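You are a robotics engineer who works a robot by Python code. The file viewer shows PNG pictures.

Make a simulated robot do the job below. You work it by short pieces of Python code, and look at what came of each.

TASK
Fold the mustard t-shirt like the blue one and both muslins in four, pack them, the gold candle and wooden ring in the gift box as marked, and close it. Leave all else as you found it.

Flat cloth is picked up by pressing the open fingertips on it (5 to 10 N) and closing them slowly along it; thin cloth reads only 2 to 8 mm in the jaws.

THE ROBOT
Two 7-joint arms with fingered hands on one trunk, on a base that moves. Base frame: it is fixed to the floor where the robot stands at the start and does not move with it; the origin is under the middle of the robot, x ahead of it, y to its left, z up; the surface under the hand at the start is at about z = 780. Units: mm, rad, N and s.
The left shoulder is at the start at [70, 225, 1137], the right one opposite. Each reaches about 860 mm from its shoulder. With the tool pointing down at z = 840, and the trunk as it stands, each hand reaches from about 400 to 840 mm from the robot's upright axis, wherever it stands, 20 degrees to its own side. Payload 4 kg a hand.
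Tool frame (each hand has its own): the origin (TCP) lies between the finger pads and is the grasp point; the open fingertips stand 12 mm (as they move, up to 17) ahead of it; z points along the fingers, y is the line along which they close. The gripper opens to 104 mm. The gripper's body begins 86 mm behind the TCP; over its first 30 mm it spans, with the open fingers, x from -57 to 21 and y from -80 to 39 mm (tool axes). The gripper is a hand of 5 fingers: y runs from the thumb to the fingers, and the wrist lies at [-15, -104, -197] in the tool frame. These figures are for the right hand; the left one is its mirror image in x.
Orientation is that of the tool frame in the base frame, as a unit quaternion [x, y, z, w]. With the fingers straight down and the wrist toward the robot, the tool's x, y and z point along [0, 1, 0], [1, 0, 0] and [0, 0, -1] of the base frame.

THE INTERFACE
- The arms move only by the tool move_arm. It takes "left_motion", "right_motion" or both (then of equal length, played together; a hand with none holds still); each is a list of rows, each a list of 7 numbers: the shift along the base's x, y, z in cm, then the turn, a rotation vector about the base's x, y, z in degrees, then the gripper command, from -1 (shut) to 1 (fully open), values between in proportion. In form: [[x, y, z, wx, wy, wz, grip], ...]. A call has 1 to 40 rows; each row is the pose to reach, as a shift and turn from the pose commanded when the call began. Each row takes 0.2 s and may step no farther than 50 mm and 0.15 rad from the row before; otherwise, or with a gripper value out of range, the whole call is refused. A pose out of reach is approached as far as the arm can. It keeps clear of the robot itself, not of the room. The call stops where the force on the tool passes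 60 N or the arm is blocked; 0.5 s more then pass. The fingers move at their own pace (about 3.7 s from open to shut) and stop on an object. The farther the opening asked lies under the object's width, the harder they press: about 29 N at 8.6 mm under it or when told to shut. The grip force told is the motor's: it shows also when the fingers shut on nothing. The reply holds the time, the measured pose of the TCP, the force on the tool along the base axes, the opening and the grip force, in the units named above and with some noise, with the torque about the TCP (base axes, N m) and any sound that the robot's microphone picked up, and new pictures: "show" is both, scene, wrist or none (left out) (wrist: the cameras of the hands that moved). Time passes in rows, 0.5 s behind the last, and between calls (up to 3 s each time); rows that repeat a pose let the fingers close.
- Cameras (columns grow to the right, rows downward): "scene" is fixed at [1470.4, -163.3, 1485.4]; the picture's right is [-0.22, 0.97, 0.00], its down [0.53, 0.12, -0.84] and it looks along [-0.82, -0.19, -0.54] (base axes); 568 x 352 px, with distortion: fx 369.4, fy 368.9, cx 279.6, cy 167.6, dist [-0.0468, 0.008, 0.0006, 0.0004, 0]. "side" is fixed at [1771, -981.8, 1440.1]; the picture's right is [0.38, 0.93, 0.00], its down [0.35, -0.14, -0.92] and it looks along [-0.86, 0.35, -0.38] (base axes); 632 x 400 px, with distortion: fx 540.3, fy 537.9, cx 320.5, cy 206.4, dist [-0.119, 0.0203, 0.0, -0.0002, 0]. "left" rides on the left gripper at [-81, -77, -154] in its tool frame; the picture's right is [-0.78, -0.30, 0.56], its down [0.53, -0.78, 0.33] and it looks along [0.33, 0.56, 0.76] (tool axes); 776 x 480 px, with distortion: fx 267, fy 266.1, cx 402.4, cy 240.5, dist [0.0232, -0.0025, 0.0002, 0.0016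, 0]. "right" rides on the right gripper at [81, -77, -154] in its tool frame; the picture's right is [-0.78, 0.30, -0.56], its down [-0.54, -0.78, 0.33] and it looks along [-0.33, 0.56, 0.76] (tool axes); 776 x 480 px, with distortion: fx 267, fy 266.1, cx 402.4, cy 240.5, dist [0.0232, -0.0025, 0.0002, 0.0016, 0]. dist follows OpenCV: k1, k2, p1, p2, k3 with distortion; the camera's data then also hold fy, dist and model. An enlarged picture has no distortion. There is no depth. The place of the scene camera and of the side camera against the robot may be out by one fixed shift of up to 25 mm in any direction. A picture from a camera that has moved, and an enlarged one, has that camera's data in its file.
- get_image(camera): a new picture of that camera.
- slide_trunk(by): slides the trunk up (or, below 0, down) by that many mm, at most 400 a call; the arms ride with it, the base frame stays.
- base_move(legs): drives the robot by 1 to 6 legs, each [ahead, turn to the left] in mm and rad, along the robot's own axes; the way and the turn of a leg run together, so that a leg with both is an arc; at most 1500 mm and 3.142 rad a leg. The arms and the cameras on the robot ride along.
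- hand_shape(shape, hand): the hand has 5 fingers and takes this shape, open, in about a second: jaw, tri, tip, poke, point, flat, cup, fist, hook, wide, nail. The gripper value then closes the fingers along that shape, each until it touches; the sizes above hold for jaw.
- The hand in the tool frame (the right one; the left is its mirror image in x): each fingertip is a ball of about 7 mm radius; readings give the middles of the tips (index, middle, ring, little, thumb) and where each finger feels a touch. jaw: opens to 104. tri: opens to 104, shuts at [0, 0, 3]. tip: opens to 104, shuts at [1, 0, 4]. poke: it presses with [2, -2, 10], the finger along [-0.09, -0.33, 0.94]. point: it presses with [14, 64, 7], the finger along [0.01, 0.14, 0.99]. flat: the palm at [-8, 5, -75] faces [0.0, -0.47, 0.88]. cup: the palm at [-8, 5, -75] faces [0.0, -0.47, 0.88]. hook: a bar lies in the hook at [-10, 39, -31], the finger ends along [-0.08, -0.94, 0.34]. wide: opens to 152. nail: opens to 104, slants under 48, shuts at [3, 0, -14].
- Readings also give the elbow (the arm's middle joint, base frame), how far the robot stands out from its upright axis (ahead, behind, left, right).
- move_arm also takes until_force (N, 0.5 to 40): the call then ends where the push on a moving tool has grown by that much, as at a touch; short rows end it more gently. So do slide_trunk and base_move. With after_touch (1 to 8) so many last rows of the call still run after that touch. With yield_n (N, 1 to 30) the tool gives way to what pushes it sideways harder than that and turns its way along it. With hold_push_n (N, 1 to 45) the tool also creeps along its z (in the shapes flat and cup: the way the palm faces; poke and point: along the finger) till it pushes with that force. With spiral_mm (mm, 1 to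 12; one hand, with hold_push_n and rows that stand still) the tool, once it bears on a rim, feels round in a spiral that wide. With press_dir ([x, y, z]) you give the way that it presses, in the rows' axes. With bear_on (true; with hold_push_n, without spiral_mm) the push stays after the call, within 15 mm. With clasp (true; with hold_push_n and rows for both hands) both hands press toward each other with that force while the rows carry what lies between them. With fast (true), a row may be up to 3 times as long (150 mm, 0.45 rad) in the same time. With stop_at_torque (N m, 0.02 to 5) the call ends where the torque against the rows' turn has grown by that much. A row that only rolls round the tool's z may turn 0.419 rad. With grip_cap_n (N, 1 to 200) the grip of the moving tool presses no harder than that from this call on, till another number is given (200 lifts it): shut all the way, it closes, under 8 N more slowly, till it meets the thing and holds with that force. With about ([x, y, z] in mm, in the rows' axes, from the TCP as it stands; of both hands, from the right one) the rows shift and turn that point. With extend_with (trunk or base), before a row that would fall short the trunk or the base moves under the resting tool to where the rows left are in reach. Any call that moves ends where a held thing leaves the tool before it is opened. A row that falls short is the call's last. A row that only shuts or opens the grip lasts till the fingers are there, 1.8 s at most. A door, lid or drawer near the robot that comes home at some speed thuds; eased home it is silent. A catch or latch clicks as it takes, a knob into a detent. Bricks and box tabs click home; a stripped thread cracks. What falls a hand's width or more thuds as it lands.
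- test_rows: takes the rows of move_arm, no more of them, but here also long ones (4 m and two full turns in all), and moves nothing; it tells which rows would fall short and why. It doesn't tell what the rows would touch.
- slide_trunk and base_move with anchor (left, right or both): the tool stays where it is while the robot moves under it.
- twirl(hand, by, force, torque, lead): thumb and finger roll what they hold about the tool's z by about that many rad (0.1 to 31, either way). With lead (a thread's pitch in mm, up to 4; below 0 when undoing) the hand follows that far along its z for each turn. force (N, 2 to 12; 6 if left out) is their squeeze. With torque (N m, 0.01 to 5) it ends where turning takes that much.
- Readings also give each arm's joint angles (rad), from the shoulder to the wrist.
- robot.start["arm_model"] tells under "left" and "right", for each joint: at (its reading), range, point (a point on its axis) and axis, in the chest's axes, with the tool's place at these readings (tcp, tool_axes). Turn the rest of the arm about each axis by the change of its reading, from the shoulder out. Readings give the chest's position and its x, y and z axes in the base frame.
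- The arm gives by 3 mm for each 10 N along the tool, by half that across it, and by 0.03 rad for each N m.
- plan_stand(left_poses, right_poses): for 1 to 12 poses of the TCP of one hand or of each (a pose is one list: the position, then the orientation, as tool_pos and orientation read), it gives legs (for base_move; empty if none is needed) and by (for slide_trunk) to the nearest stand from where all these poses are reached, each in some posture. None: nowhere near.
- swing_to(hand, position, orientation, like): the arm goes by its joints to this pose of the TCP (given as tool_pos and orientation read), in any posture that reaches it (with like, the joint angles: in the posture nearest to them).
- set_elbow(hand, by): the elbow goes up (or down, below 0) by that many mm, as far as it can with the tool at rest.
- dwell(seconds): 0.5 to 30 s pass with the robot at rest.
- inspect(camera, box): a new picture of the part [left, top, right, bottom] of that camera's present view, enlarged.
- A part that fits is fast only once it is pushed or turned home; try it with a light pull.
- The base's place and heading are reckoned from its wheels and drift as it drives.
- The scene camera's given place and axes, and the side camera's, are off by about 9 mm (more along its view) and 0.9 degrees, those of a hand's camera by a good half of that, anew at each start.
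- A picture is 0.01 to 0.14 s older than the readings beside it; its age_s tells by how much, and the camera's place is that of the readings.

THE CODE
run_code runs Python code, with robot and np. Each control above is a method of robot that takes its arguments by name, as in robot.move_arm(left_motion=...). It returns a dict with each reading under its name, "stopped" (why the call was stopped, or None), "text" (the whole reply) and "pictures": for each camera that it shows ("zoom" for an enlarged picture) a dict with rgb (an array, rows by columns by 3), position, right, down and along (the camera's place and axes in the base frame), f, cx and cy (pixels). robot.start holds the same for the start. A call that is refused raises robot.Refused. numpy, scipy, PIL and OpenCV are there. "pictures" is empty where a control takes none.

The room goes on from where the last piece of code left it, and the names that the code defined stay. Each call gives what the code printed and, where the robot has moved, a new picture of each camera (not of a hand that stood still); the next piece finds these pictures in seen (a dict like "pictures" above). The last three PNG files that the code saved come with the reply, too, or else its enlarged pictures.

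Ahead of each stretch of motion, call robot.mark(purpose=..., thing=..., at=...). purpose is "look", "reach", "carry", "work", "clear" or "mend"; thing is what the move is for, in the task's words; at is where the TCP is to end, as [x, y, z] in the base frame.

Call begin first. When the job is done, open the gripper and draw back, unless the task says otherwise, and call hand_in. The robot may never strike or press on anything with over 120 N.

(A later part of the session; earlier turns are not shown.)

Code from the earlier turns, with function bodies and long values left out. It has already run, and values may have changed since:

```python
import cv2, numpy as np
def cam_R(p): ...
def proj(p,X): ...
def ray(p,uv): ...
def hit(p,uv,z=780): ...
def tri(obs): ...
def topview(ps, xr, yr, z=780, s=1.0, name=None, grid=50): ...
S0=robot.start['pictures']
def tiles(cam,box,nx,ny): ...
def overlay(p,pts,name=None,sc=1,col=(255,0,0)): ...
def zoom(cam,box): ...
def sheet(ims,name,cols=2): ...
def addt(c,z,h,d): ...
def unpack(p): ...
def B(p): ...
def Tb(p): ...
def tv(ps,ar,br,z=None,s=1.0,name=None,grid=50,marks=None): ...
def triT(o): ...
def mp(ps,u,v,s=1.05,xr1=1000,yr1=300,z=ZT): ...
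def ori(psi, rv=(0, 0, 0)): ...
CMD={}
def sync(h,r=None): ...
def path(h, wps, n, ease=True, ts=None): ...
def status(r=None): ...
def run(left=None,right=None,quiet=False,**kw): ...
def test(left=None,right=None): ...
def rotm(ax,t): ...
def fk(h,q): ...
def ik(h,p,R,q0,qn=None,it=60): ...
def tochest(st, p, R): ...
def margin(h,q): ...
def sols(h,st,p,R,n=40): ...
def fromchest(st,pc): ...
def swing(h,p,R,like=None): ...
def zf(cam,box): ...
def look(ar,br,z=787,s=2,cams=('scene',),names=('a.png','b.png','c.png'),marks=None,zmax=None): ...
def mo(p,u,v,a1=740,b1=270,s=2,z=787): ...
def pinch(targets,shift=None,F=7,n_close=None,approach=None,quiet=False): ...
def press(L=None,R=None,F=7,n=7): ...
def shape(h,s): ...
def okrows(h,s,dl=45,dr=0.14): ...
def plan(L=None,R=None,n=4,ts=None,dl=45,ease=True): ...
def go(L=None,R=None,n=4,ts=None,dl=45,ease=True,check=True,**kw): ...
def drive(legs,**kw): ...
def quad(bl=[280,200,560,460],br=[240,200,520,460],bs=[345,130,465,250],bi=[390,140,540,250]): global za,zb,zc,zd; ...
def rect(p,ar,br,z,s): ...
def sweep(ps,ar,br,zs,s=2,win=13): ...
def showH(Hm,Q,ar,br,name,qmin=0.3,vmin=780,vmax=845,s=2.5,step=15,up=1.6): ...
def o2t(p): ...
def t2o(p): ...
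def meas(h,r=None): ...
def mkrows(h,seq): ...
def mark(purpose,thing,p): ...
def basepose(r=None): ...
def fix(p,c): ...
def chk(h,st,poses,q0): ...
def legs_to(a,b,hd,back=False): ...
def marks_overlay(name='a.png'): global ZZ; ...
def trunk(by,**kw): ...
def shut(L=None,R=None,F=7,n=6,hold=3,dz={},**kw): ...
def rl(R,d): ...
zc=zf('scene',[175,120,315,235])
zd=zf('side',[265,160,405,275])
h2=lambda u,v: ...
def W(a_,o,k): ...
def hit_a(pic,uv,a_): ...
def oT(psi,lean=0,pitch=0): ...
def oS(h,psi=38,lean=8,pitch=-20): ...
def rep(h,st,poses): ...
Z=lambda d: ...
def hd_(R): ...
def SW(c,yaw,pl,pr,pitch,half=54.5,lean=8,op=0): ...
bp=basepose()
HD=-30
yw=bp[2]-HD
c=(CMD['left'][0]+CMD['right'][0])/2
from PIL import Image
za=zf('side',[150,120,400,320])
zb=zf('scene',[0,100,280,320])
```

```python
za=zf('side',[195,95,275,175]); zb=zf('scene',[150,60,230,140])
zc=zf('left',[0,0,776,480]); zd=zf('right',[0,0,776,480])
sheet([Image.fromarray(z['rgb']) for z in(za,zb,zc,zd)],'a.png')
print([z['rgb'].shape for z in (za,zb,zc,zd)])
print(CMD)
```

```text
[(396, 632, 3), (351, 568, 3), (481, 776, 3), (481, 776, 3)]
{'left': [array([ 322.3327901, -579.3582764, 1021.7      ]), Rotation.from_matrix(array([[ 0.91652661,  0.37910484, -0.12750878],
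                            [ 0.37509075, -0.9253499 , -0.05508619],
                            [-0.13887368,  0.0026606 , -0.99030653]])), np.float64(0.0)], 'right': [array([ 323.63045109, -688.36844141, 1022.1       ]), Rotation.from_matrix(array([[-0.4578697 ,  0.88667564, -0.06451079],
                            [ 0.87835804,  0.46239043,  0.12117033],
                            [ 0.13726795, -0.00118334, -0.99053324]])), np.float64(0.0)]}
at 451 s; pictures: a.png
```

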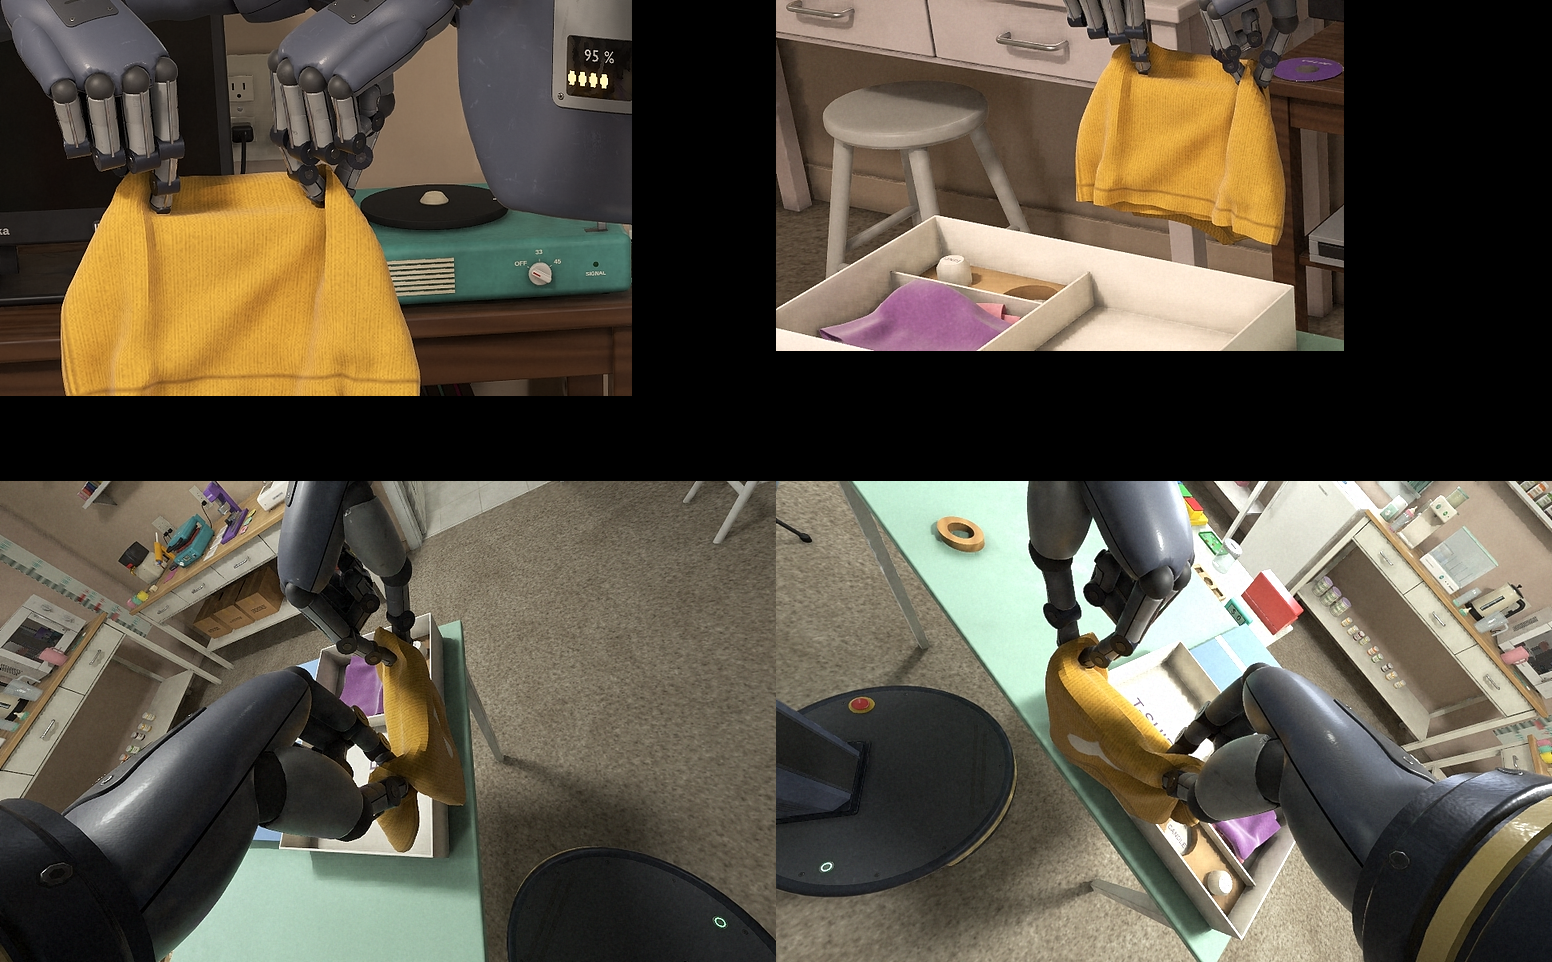

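```python
za=zf('side',[195,122,275,202]); zb=zf('scene',[175,62,235,122])
zc=zf('left',[330,130,510,400]); zd=zf('right',[230,130,470,370])
sheet([Image.fromarray(z['rgb']) for z in(za,zb,zc,zd)],'a.png')
```

```text
at 451 s; pictures: a.png
```

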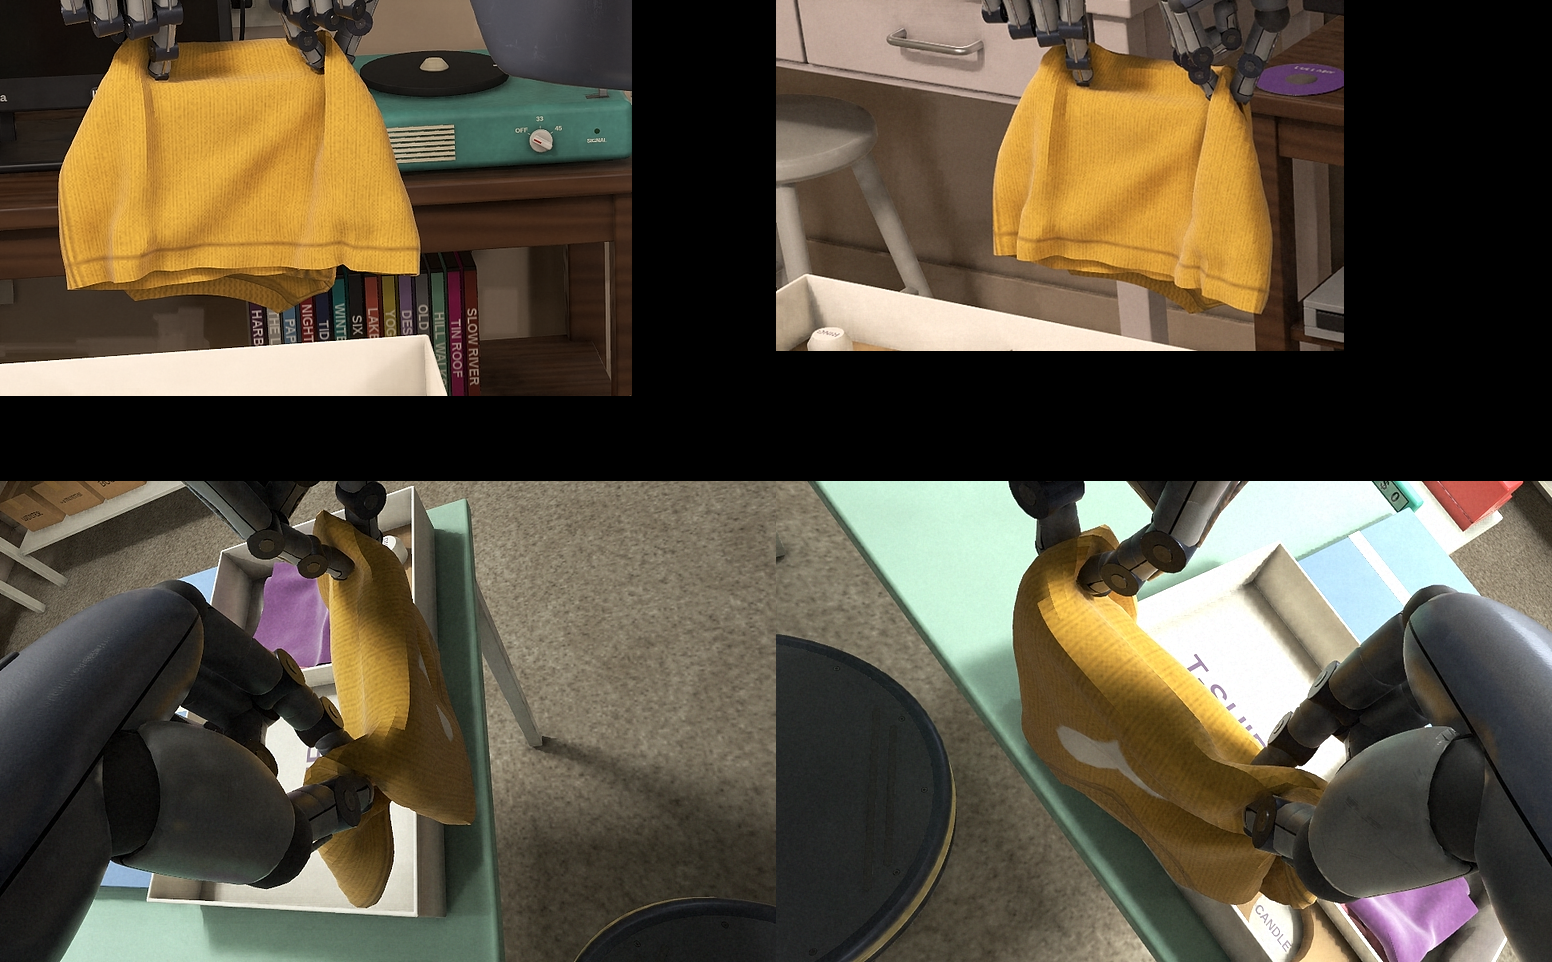

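```python
P={'hemR':((68,290),(997-776,255)),'ridgeR':((115,284),(1020-776,261)),'hemL':((419,274),(1266-776,312)),'valleyL':((338,266),(1205-776,300)),'ridgeL':((300,268),(1178-776,287)),'spineR':((128,40),(1050-776,52)),'spineL':((327,31),(1226-776,67)),'sideR':((60,180),(994-776,180))}
for k,(u,v) in P.items(): print(k,triT([(za,u),(zb,v)]))
```

```text
hemR (array([ 359.2, -741.1,  893.8]), [array([0.4, 1. ]), array([-0.1, -1. ])])
ridgeR (array([ 373.3, -712.9,  900.2]), [array([0.5, 1.5]), array([-0.2, -1.4])])
hemL (array([ 366. , -530.8,  892.2]), [array([0.1, 0.2]), array([-0. , -0.2])])
valleyL (array([ 362. , -578.5,  895. ]), [array([2.4, 6.8]), array([-0.9, -6.7])])
ridgeL (array([ 355.9, -601.9,  895.4]), [array([1.2, 3.6]), array([-0.4, -3.5])])
spineR (array([ 341.1, -693.5, 1038.6]), [array([1.3, 4.4]), array([-0.6, -4.2])])
spineL (array([ 319.5, -576. , 1035.6]), [array([0.1, 0.4]), array([-0.1, -0.4])])
sideR (array([ 356.7, -738.2,  955. ]), [array([ 4.2, 12.3]), array([ -1.8, -11.5])])
at 451 s; pictures: none, as the robot has not moved
```

```python
W=[((300,-635,990),68,30,2),((305,-635,966),68,33,4),((380,-635,950),62,40,6),((440,-635,915),56,44,8)]
L=[SW(c,0,pl,pr,pt)[0] for c,pl,pr,pt in W];R_=[SW(c,0,pl,pr,pt)[1] for c,pl,pr,pt in W]
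a=plan(L,R_,14)
t=robot.test_rows(**{h+'_motion':mkrows(h,s) for h,s in a.items()});print(t['text'])
for h in a: print(h,[np.round(s[0]) for s in a[h]])
```

```text
every row is in reach
left fingertips at the last pose, as now bent (base frame): [[337.0, -653.0, 911.0], [354.0, -644.0, 972.0], [369.0, -636.0, 976.0], [380.0, -630.0, 979.0], [332.0, -639.0, 914.0]]
right fingertips at the last pose, as now bent (base frame): [[326.0, -747.0, 911.0], [333.0, -764.0, 972.0], [341.0, -779.0, 976.0], [347.0, -790.0, 980.0], [314.0, -759.0, 914.0]]
left [array([ 314., -580., 1015.]), array([ 305., -580., 1006.]), array([ 300., -580.,  994.]), array([ 301., -580.,  977.]), array([ 307., -580.,  964.]), array([ 320., -580.,  960.]), array([ 340., -580.,  957.]), array([ 362., -580.,  954.]), array([ 381., -580.,  950.]), array([ 397., -580.,  943.]), array([ 411., -580.,  936.]), array([ 423., -580.,  928.]), array([ 433., -580.,  921.]), array([ 440., -580.,  915.])]
right [array([ 315., -689., 1016.]), array([ 306., -689., 1006.]), array([ 300., -689.,  994.]), array([ 301., -690.,  978.]), array([ 306., -690.,  965.]), array([ 319., -690.,  960.]), array([ 340., -690.,  957.]), array([ 362., -690.,  954.]), array([ 381., -690.,  950.]), array([ 397., -690.,  943.]), array([ 411., -690.,  936.]), array([ 423., -690.,  928.]), array([ 433., -690.,  921.]), array([ 440., -690.,  915.])]
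at 451 s; pictures: scene, side
```

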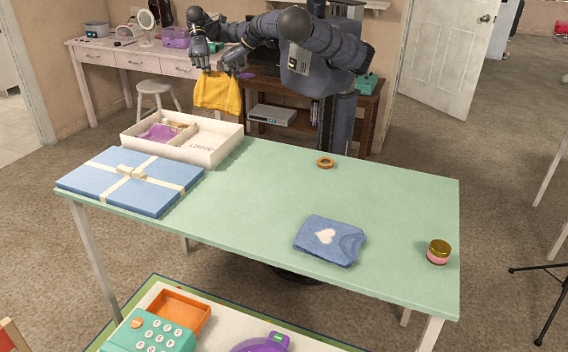

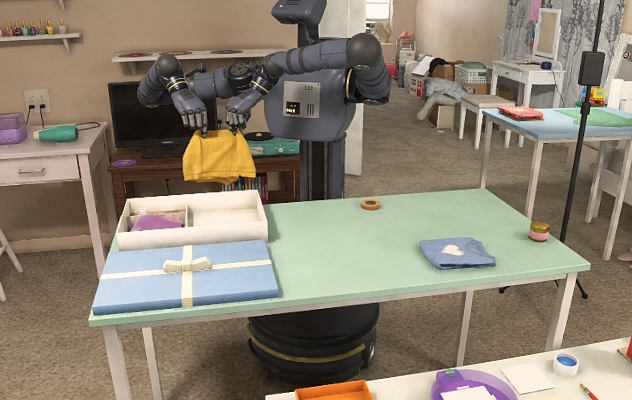

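```python
import os
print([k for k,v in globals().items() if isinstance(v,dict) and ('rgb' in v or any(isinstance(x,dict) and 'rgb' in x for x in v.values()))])
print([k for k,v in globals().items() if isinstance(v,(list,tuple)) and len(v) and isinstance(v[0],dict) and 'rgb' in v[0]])
print(sorted([(f,int(os.path.getmtime(f))%100000) for f in os.listdir('.') if f.endswith('png')],key=lambda x:x[1]))
tv(fix(S0['scene'],'scene'),(300,900),(-550,300),z=785,s=1.2,name='a.png')
look((660,880),(-190,70),z=800,s=3,cams=('scene',),names=('b.png',))
```

```text
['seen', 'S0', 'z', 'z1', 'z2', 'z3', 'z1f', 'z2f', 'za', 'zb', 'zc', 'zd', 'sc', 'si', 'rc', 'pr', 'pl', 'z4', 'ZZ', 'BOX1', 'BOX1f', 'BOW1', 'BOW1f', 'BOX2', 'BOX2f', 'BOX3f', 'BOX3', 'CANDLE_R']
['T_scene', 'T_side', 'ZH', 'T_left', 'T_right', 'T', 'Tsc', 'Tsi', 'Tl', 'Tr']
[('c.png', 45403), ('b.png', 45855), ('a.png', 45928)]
at 451 s; pictures: a.png, b.png
```

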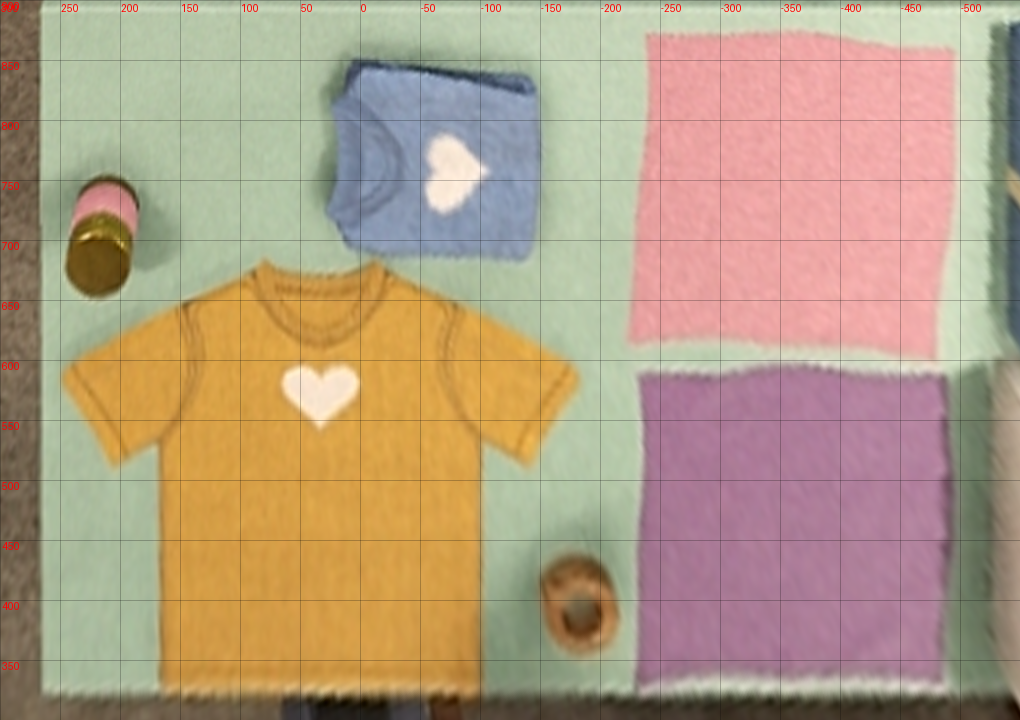

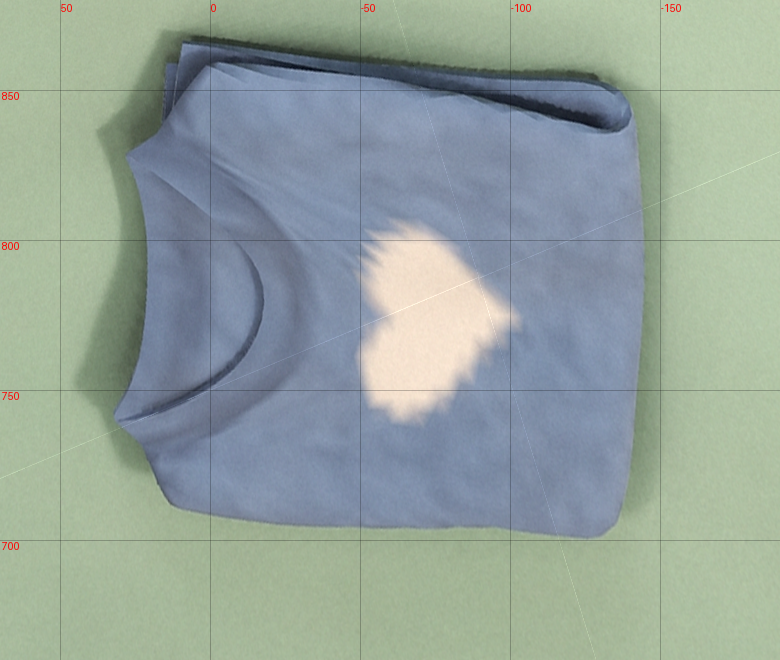

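```python
mark('carry','mustard t-shirt',[470,-578,885])
W=[((302,-633,992),68,30,2),((308,-633,968),68,33,4),((385,-633,948),60,40,6),((465,-633,890),50,48,8)]
L=[SW(c,0,pl,pr,pt)[0] for c,pl,pr,pt in W];R_=[SW(c,0,pl,pr,pt)[1] for c,pl,pr,pt in W]
go(L,R_,16)
quad([200,120,620,420],[160,120,580,420],[140,75,260,175],[130,140,290,250])
```

```text
t 455.0 stopped: None
left [ 465.2 -578.2  890.3] y [ 0.64 -0.76 -0.14] z [-0.2   0.01 -0.98] F [ 0.  -1.2 -0.1] open 8.3 grip 20.3 err [0.2 0.3 0.3] elb [ 586. -231. 1196.]
right [ 465.1 -686.5  889.9] y [ 0.66  0.74 -0.14] z [-0.19 -0.01 -0.98] F [ 0.6  2.8 -0.1] open 6.6 grip 19.5 err [ 0.1  1.  -0.1] elb [ 152. -824. 1009.]
at 455 s; pictures: scene, right, left, side, a.png
```

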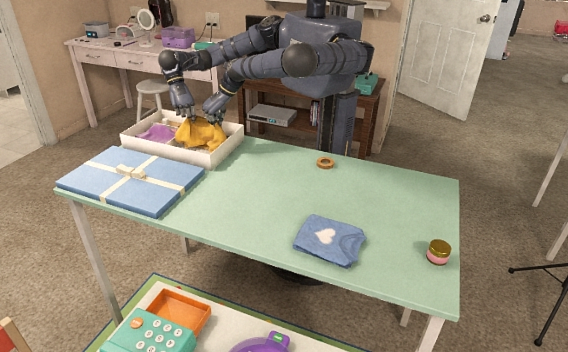

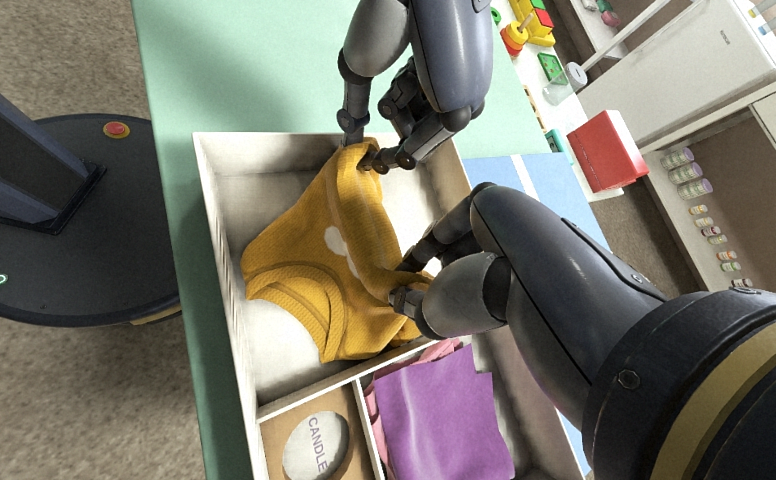

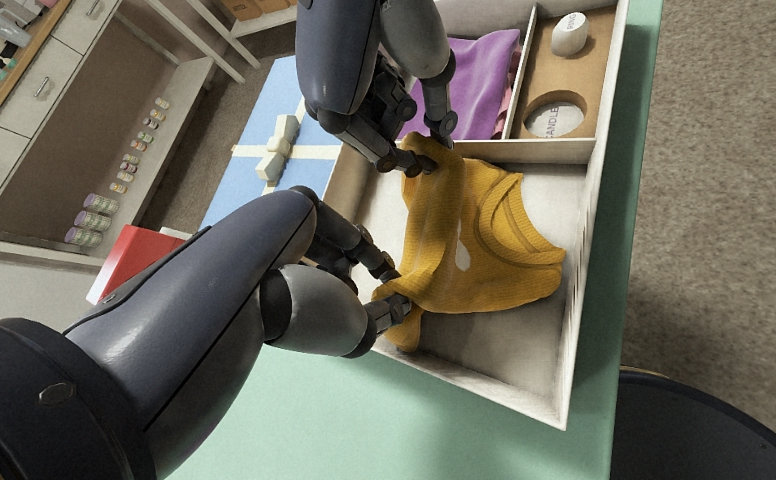

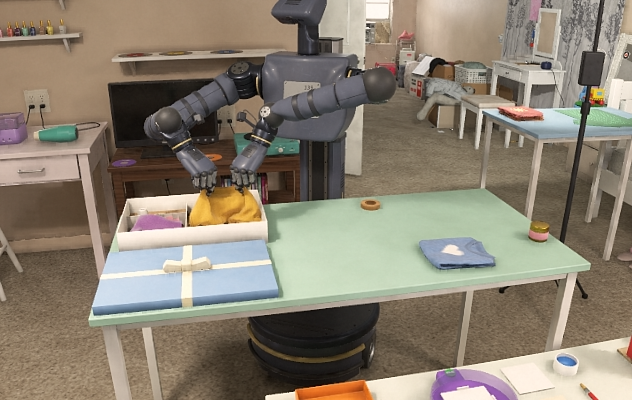

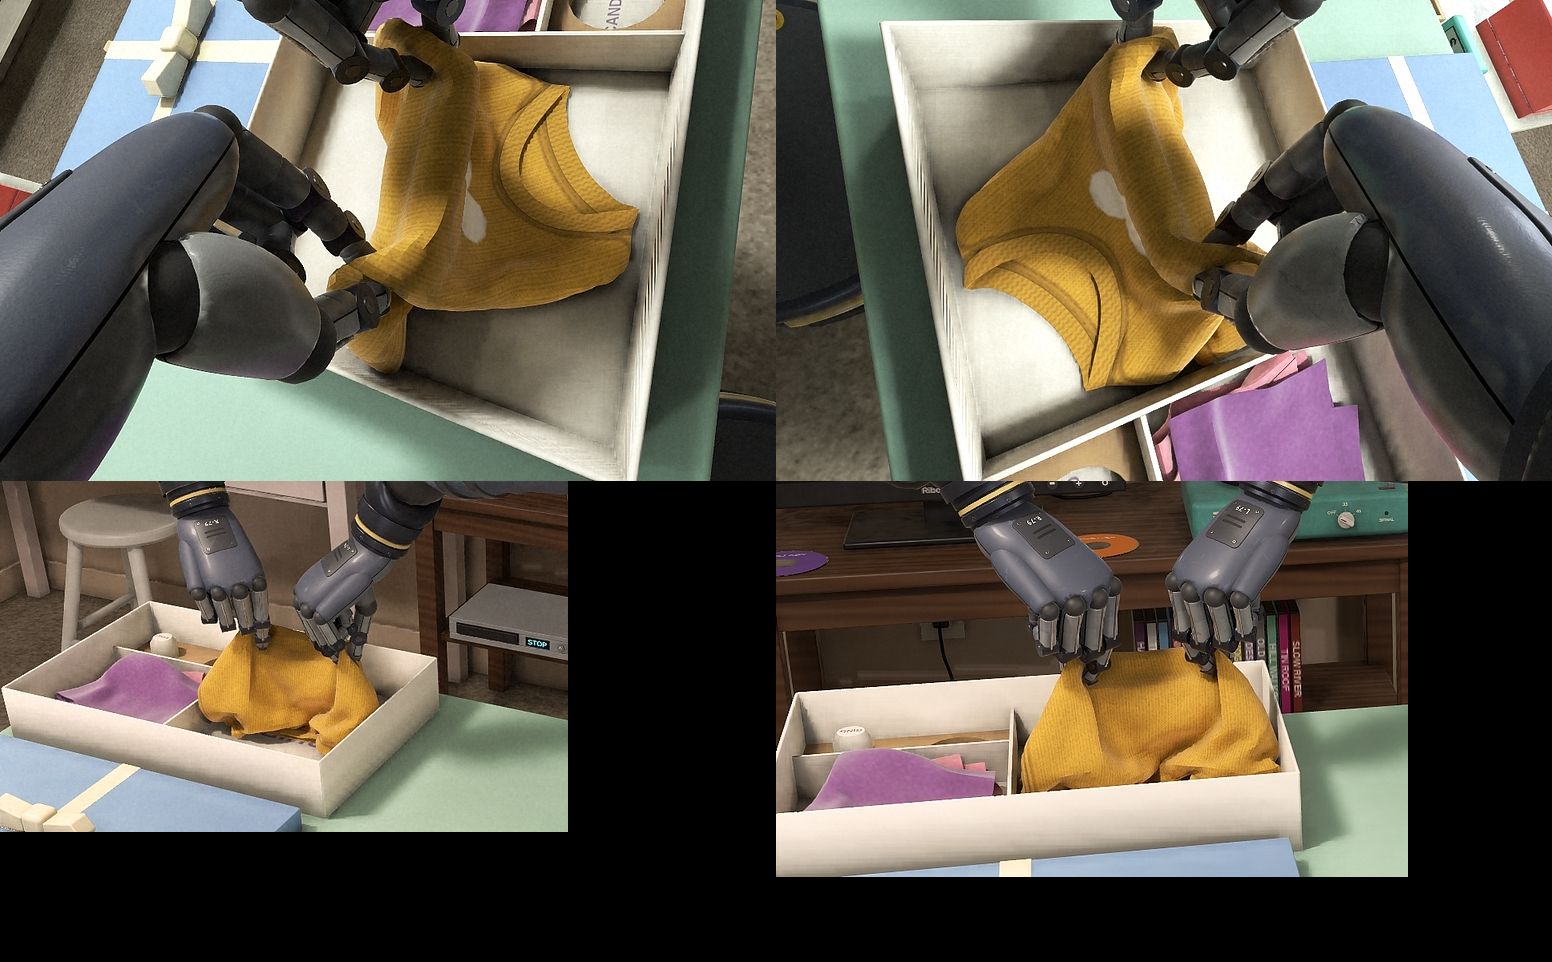

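```python
mark('mend','mustard t-shirt',[285,-578,935])
W=[((440,-633,955),56,42,6),((345,-633,1000),66,34,6),((283,-633,985),72,30,8),((285,-633,937),72,30,10)]
L=[SW(c,0,pl,pr,pt)[0] for c,pl,pr,pt in W];R_=[SW(c,0,pl,pr,pt)[1] for c,pl,pr,pt in W]
go(L,R_,16)
quad([250,120,600,420],[180,120,530,420],[160,65,260,165],[170,130,290,230])
```

```text
t 458.7 stopped: None
left [ 284.8 -579.   936.7] y [ 0.31 -0.94 -0.17] z [-0.18  0.12 -0.98] F [-1.  -1.2 -0.2] open 8.3 grip 19.5 err [-0.2 -0.5 -0.3] elb [ 535. -315. 1239.]
right [ 285.3 -687.1  936.6] y [ 0.85  0.49 -0.17] z [-0.22  0.04 -0.98] F [2.2 3.4 1.1] open 6.2 grip 20.1 err [ 0.3  0.4 -0.4] elb [ -45. -848. 1088.]
at 459 s; pictures: scene, right, left, side, a.png
```

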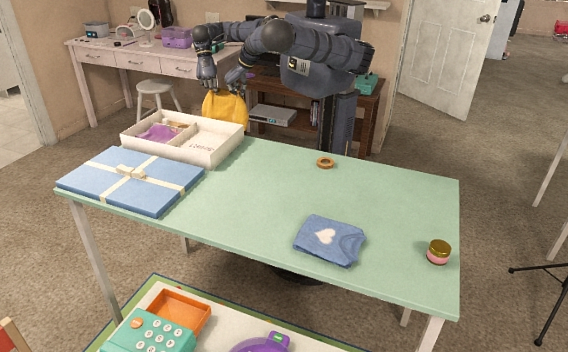

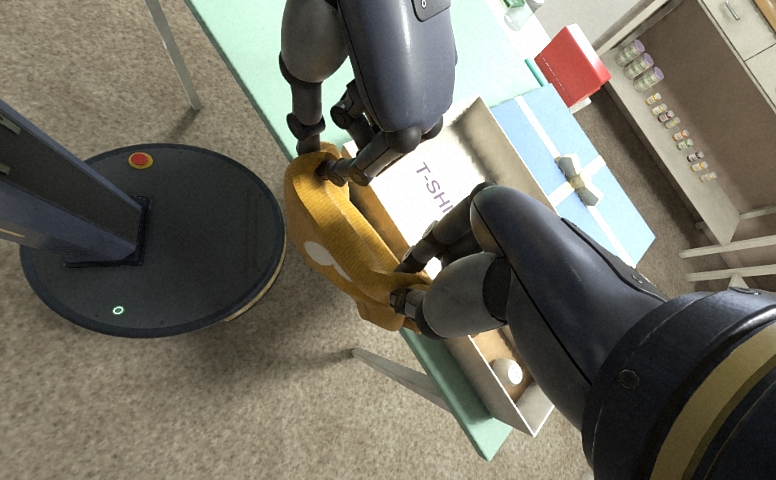

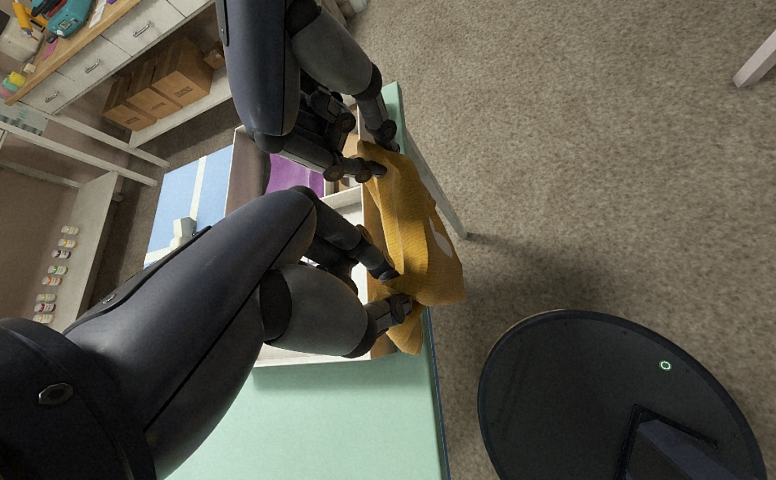

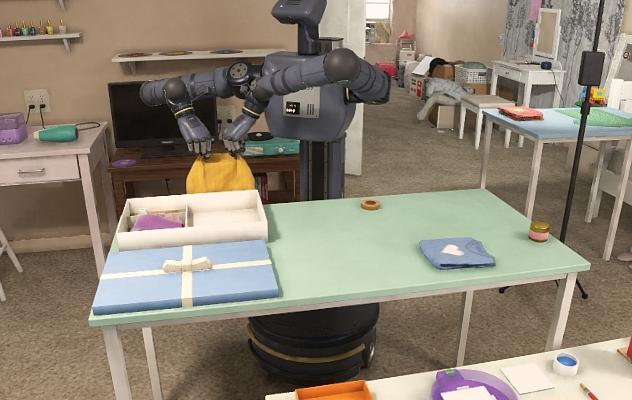

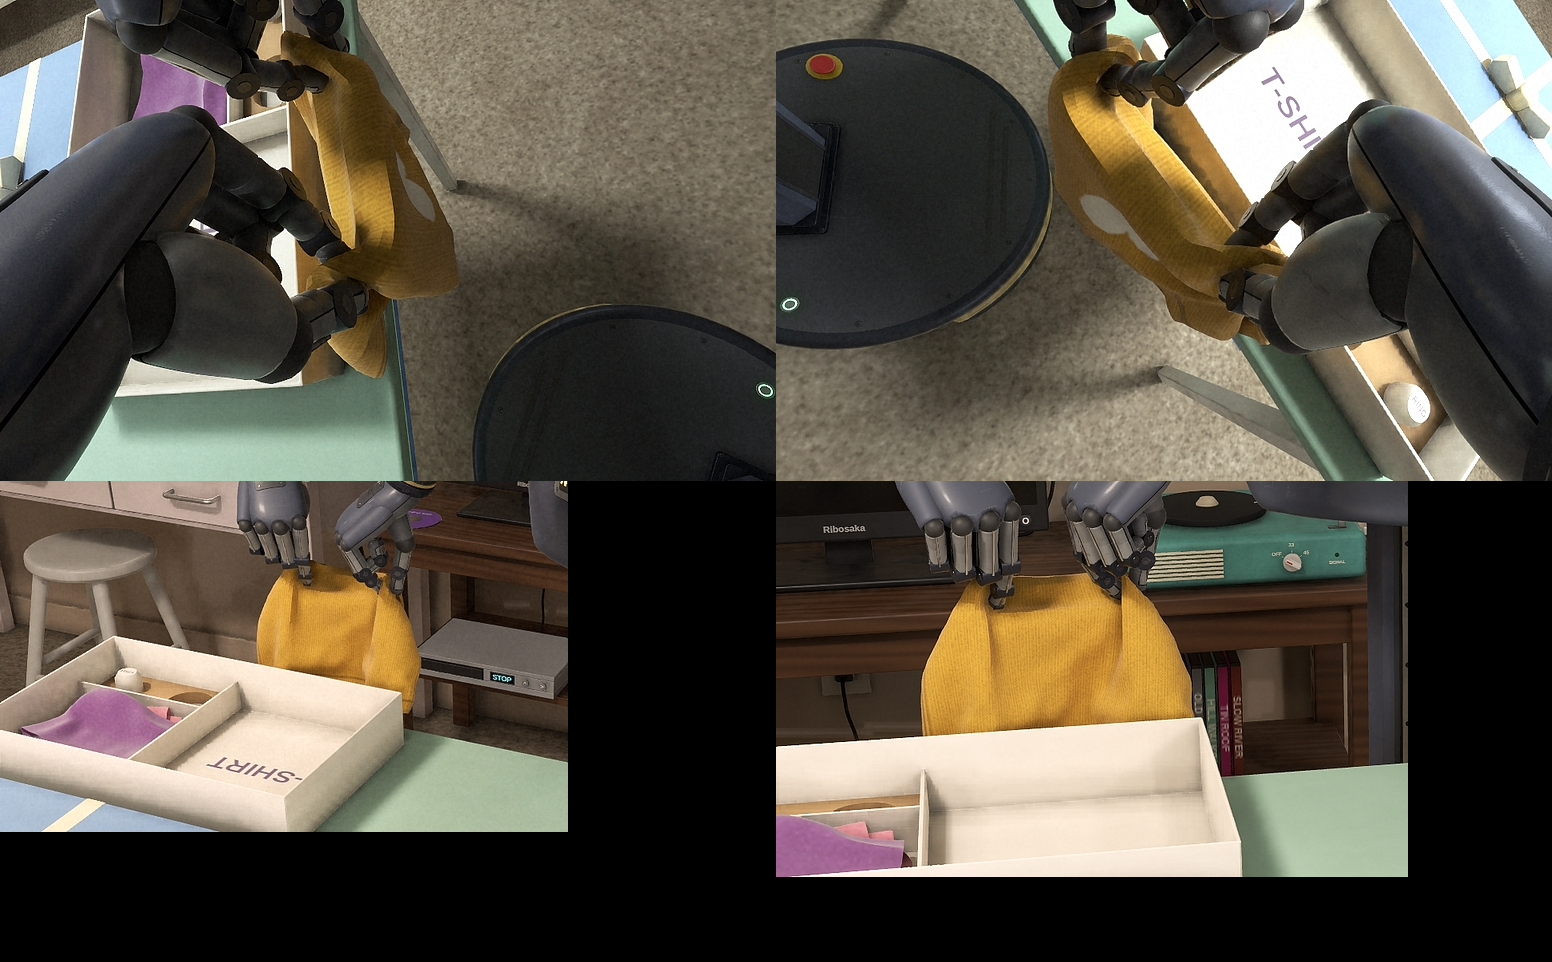

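```python
mark('carry','mustard t-shirt',[497,-583,843])
W=[((345,-636,915),66,36,12),((405,-637,890),58,42,14),((455,-637,862),52,46,12),((497,-637,843),50,48,8)]
L=[SW(c,0,pl,pr,pt)[0] for c,pl,pr,pt in W];R_=[SW(c,0,pl,pr,pt)[1] for c,pl,pr,pt in W]
go(L,R_,14)
quad([260,90,700,440],[110,90,550,440],[160,90,250,170],[170,150,290,240])
```

```text
t 462.5 stopped: None
left [ 496.8 -581.7  843.1] y [ 0.64 -0.76 -0.14] z [-0.2   0.02 -0.98] F [-1.4 -1.4 -0.6] open 8.3 grip 20.6 err [-0.2  0.8  0.1] elb [ 588. -233. 1176.]
right [ 497.5 -690.8  842.7] y [ 0.66  0.74 -0.14] z [-0.19 -0.01 -0.98] F [ 2.  -0.1  0.2] open 6.2 grip 19.9 err [ 0.5  0.7 -0.3] elb [ 174. -806.  990.]
at 463 s; pictures: scene, right, left, side, a.png
```

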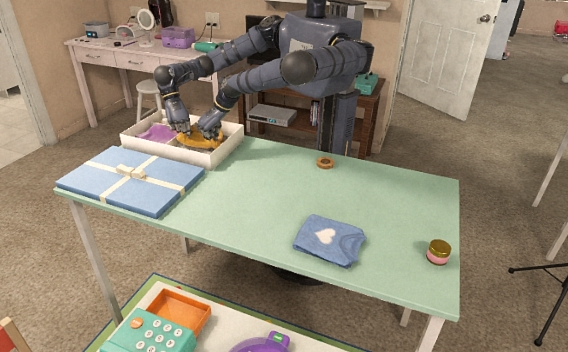

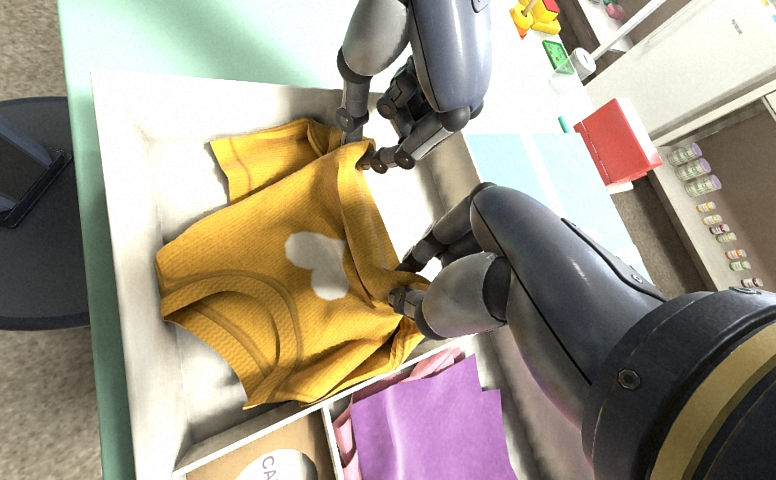

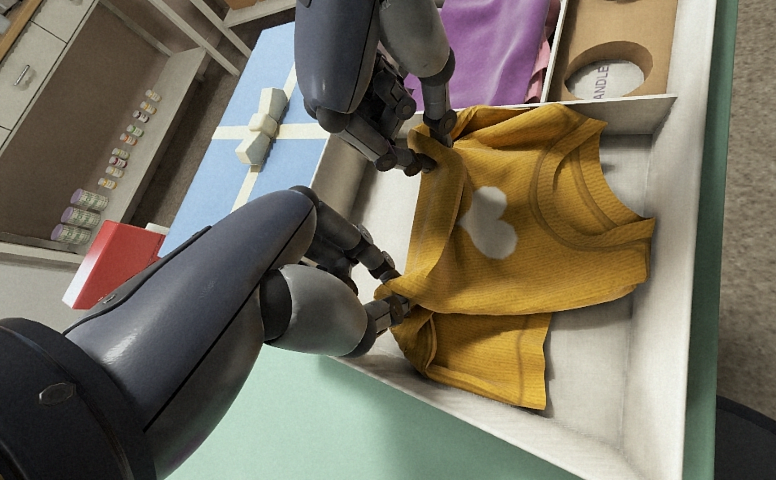

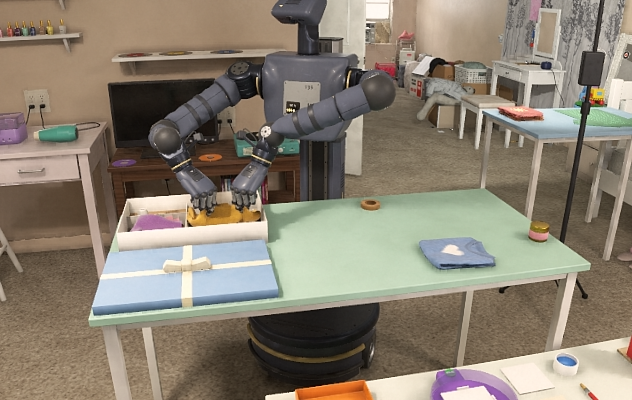

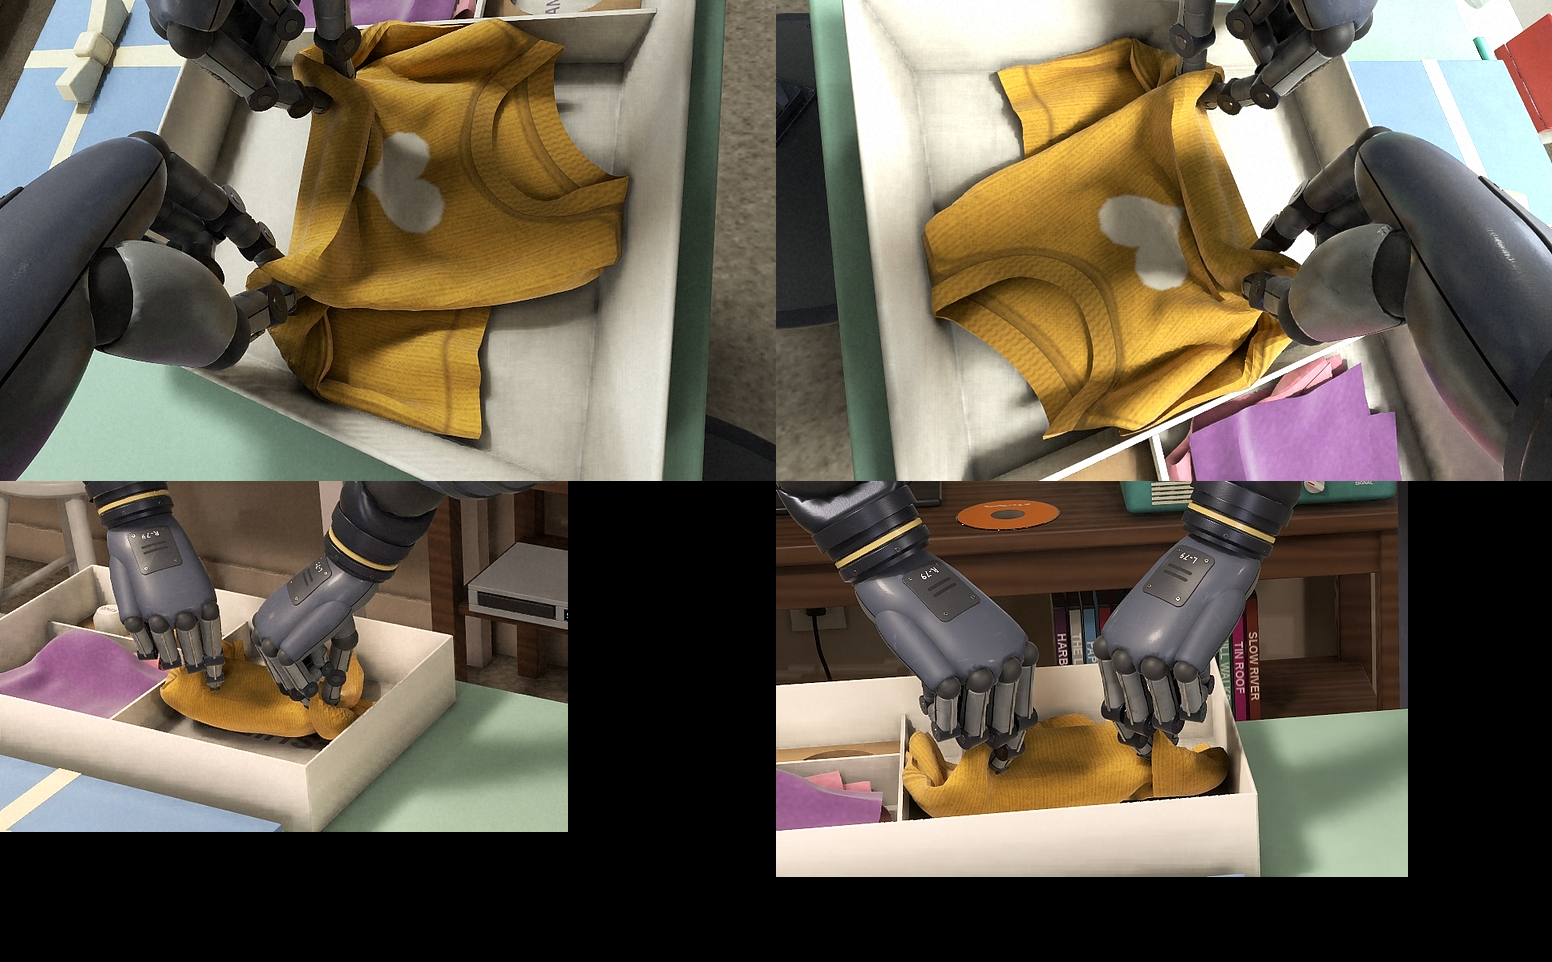

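```python
I1=tv(za,(345,615),(-780,-510),z=795,s=2.8);I2=tv(zb,(345,615),(-780,-510),z=795,s=2.8)
S=Image.new('RGB',(I1.width*2+10,I1.height));S.paste(I1,(0,0));S.paste(I2,(I1.width+10,0));S.save('b.png')
P={'collarL':((628,178),(936-776,317)),'collarR':((563,42),(1044-776,437)),'shoulderL':((620,258),(925-776,232)),'hemL':((479,438),(997-776,72)),'heart_notch':((414,184),(1138-776,246))}
for k,(u,v) in P.items(): print(k,triT([(za,u),(zb,v)]))
z1=zf('left',[380,280,580,430]);z2=zf('right',[190,90,390,230]);z3=zf('left',[420,80,640,200]);z4=zf('right',[230,300,450,430])
sheet([Image.fromarray(z['rgb']) for z in(z1,z2,z3,z4)],'c.png')
```

```text
collarL (array([ 359.7, -669.7,  806.6]), [array([-3.6, -0.2]), array([-3.7,  0.7])])
collarR (array([ 393.1, -729.8,  822.8]), [array([-0.9,  0.1]), array([-1. ,  0.4])])
shoulderL (array([ 360.4, -631.9,  809.2]), [array([-4.3, -0.7]), array([-4.2,  0.3])])
hemL (array([ 397.9, -539.3,  791.8]), [array([-0.9, -0.4]), array([-0.8, -0. ])])
heart_notch (array([ 450.2, -657.3,  796. ]), [array([0.1, 0. ]), array([ 0.1, -0. ])])
at 463 s; pictures: b.png, c.png
```

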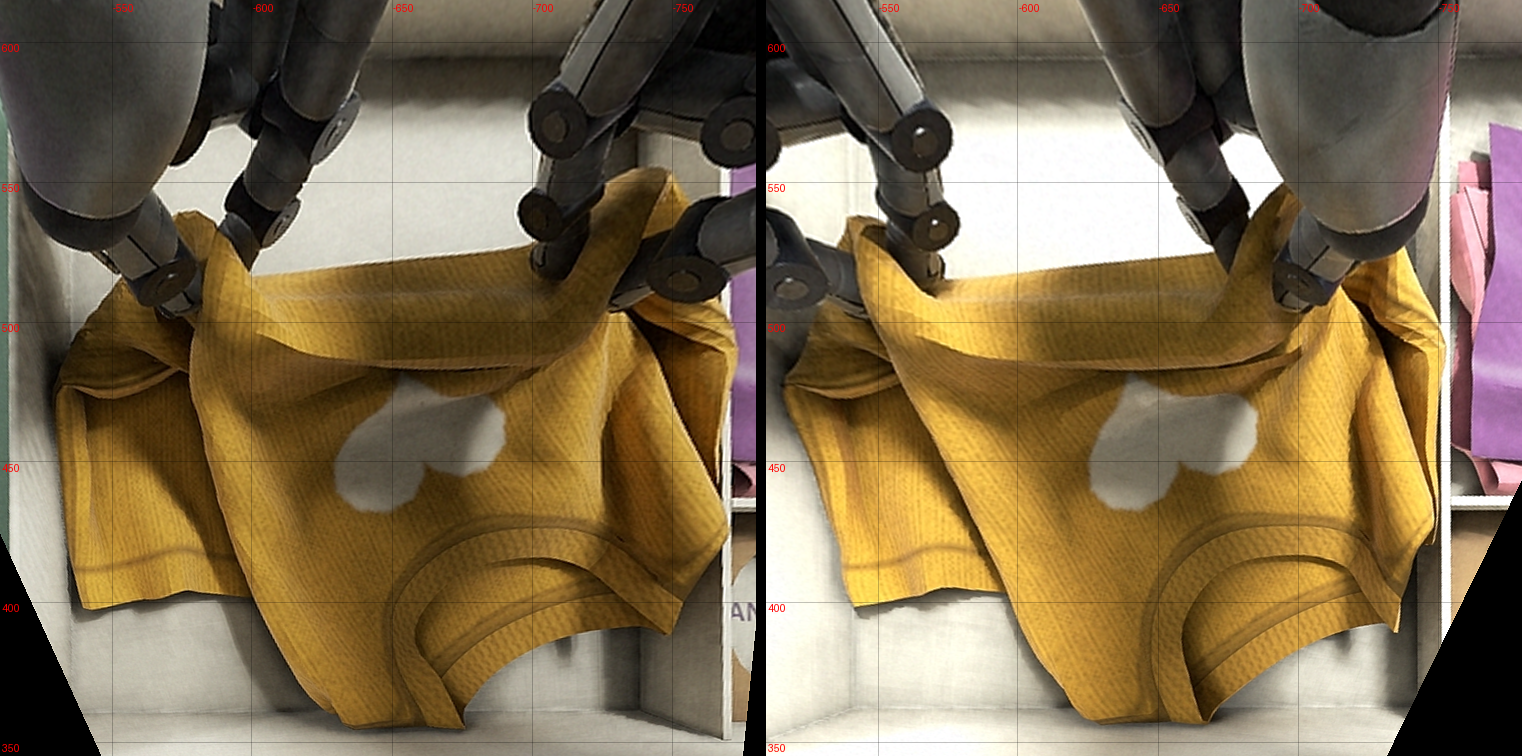

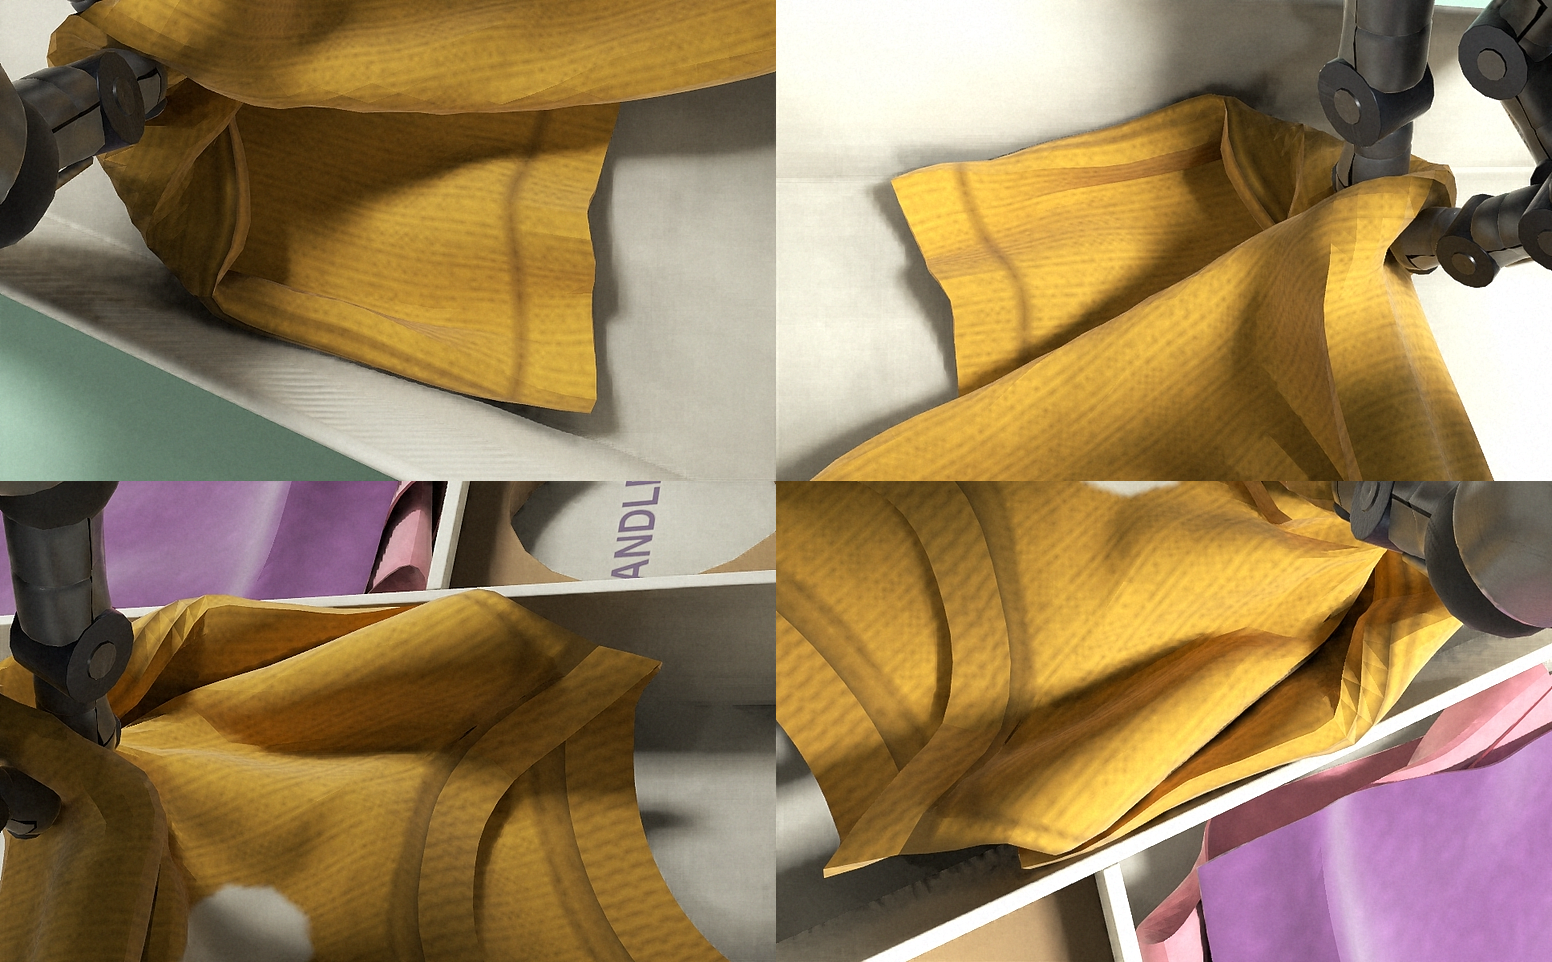

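```python
import linecache
fn=SW.__code__.co_filename;print(fn)
ks=[k for k in linecache.cache if k.startswith(fn[:4])];print(len(ks),ks[:3],ks[-3:])
```

```text
code163
177 ['code0', 'code1', 'code2'] ['code174', 'code175', 'code176']
at 463 s; pictures: none, as the robot has not moved
```

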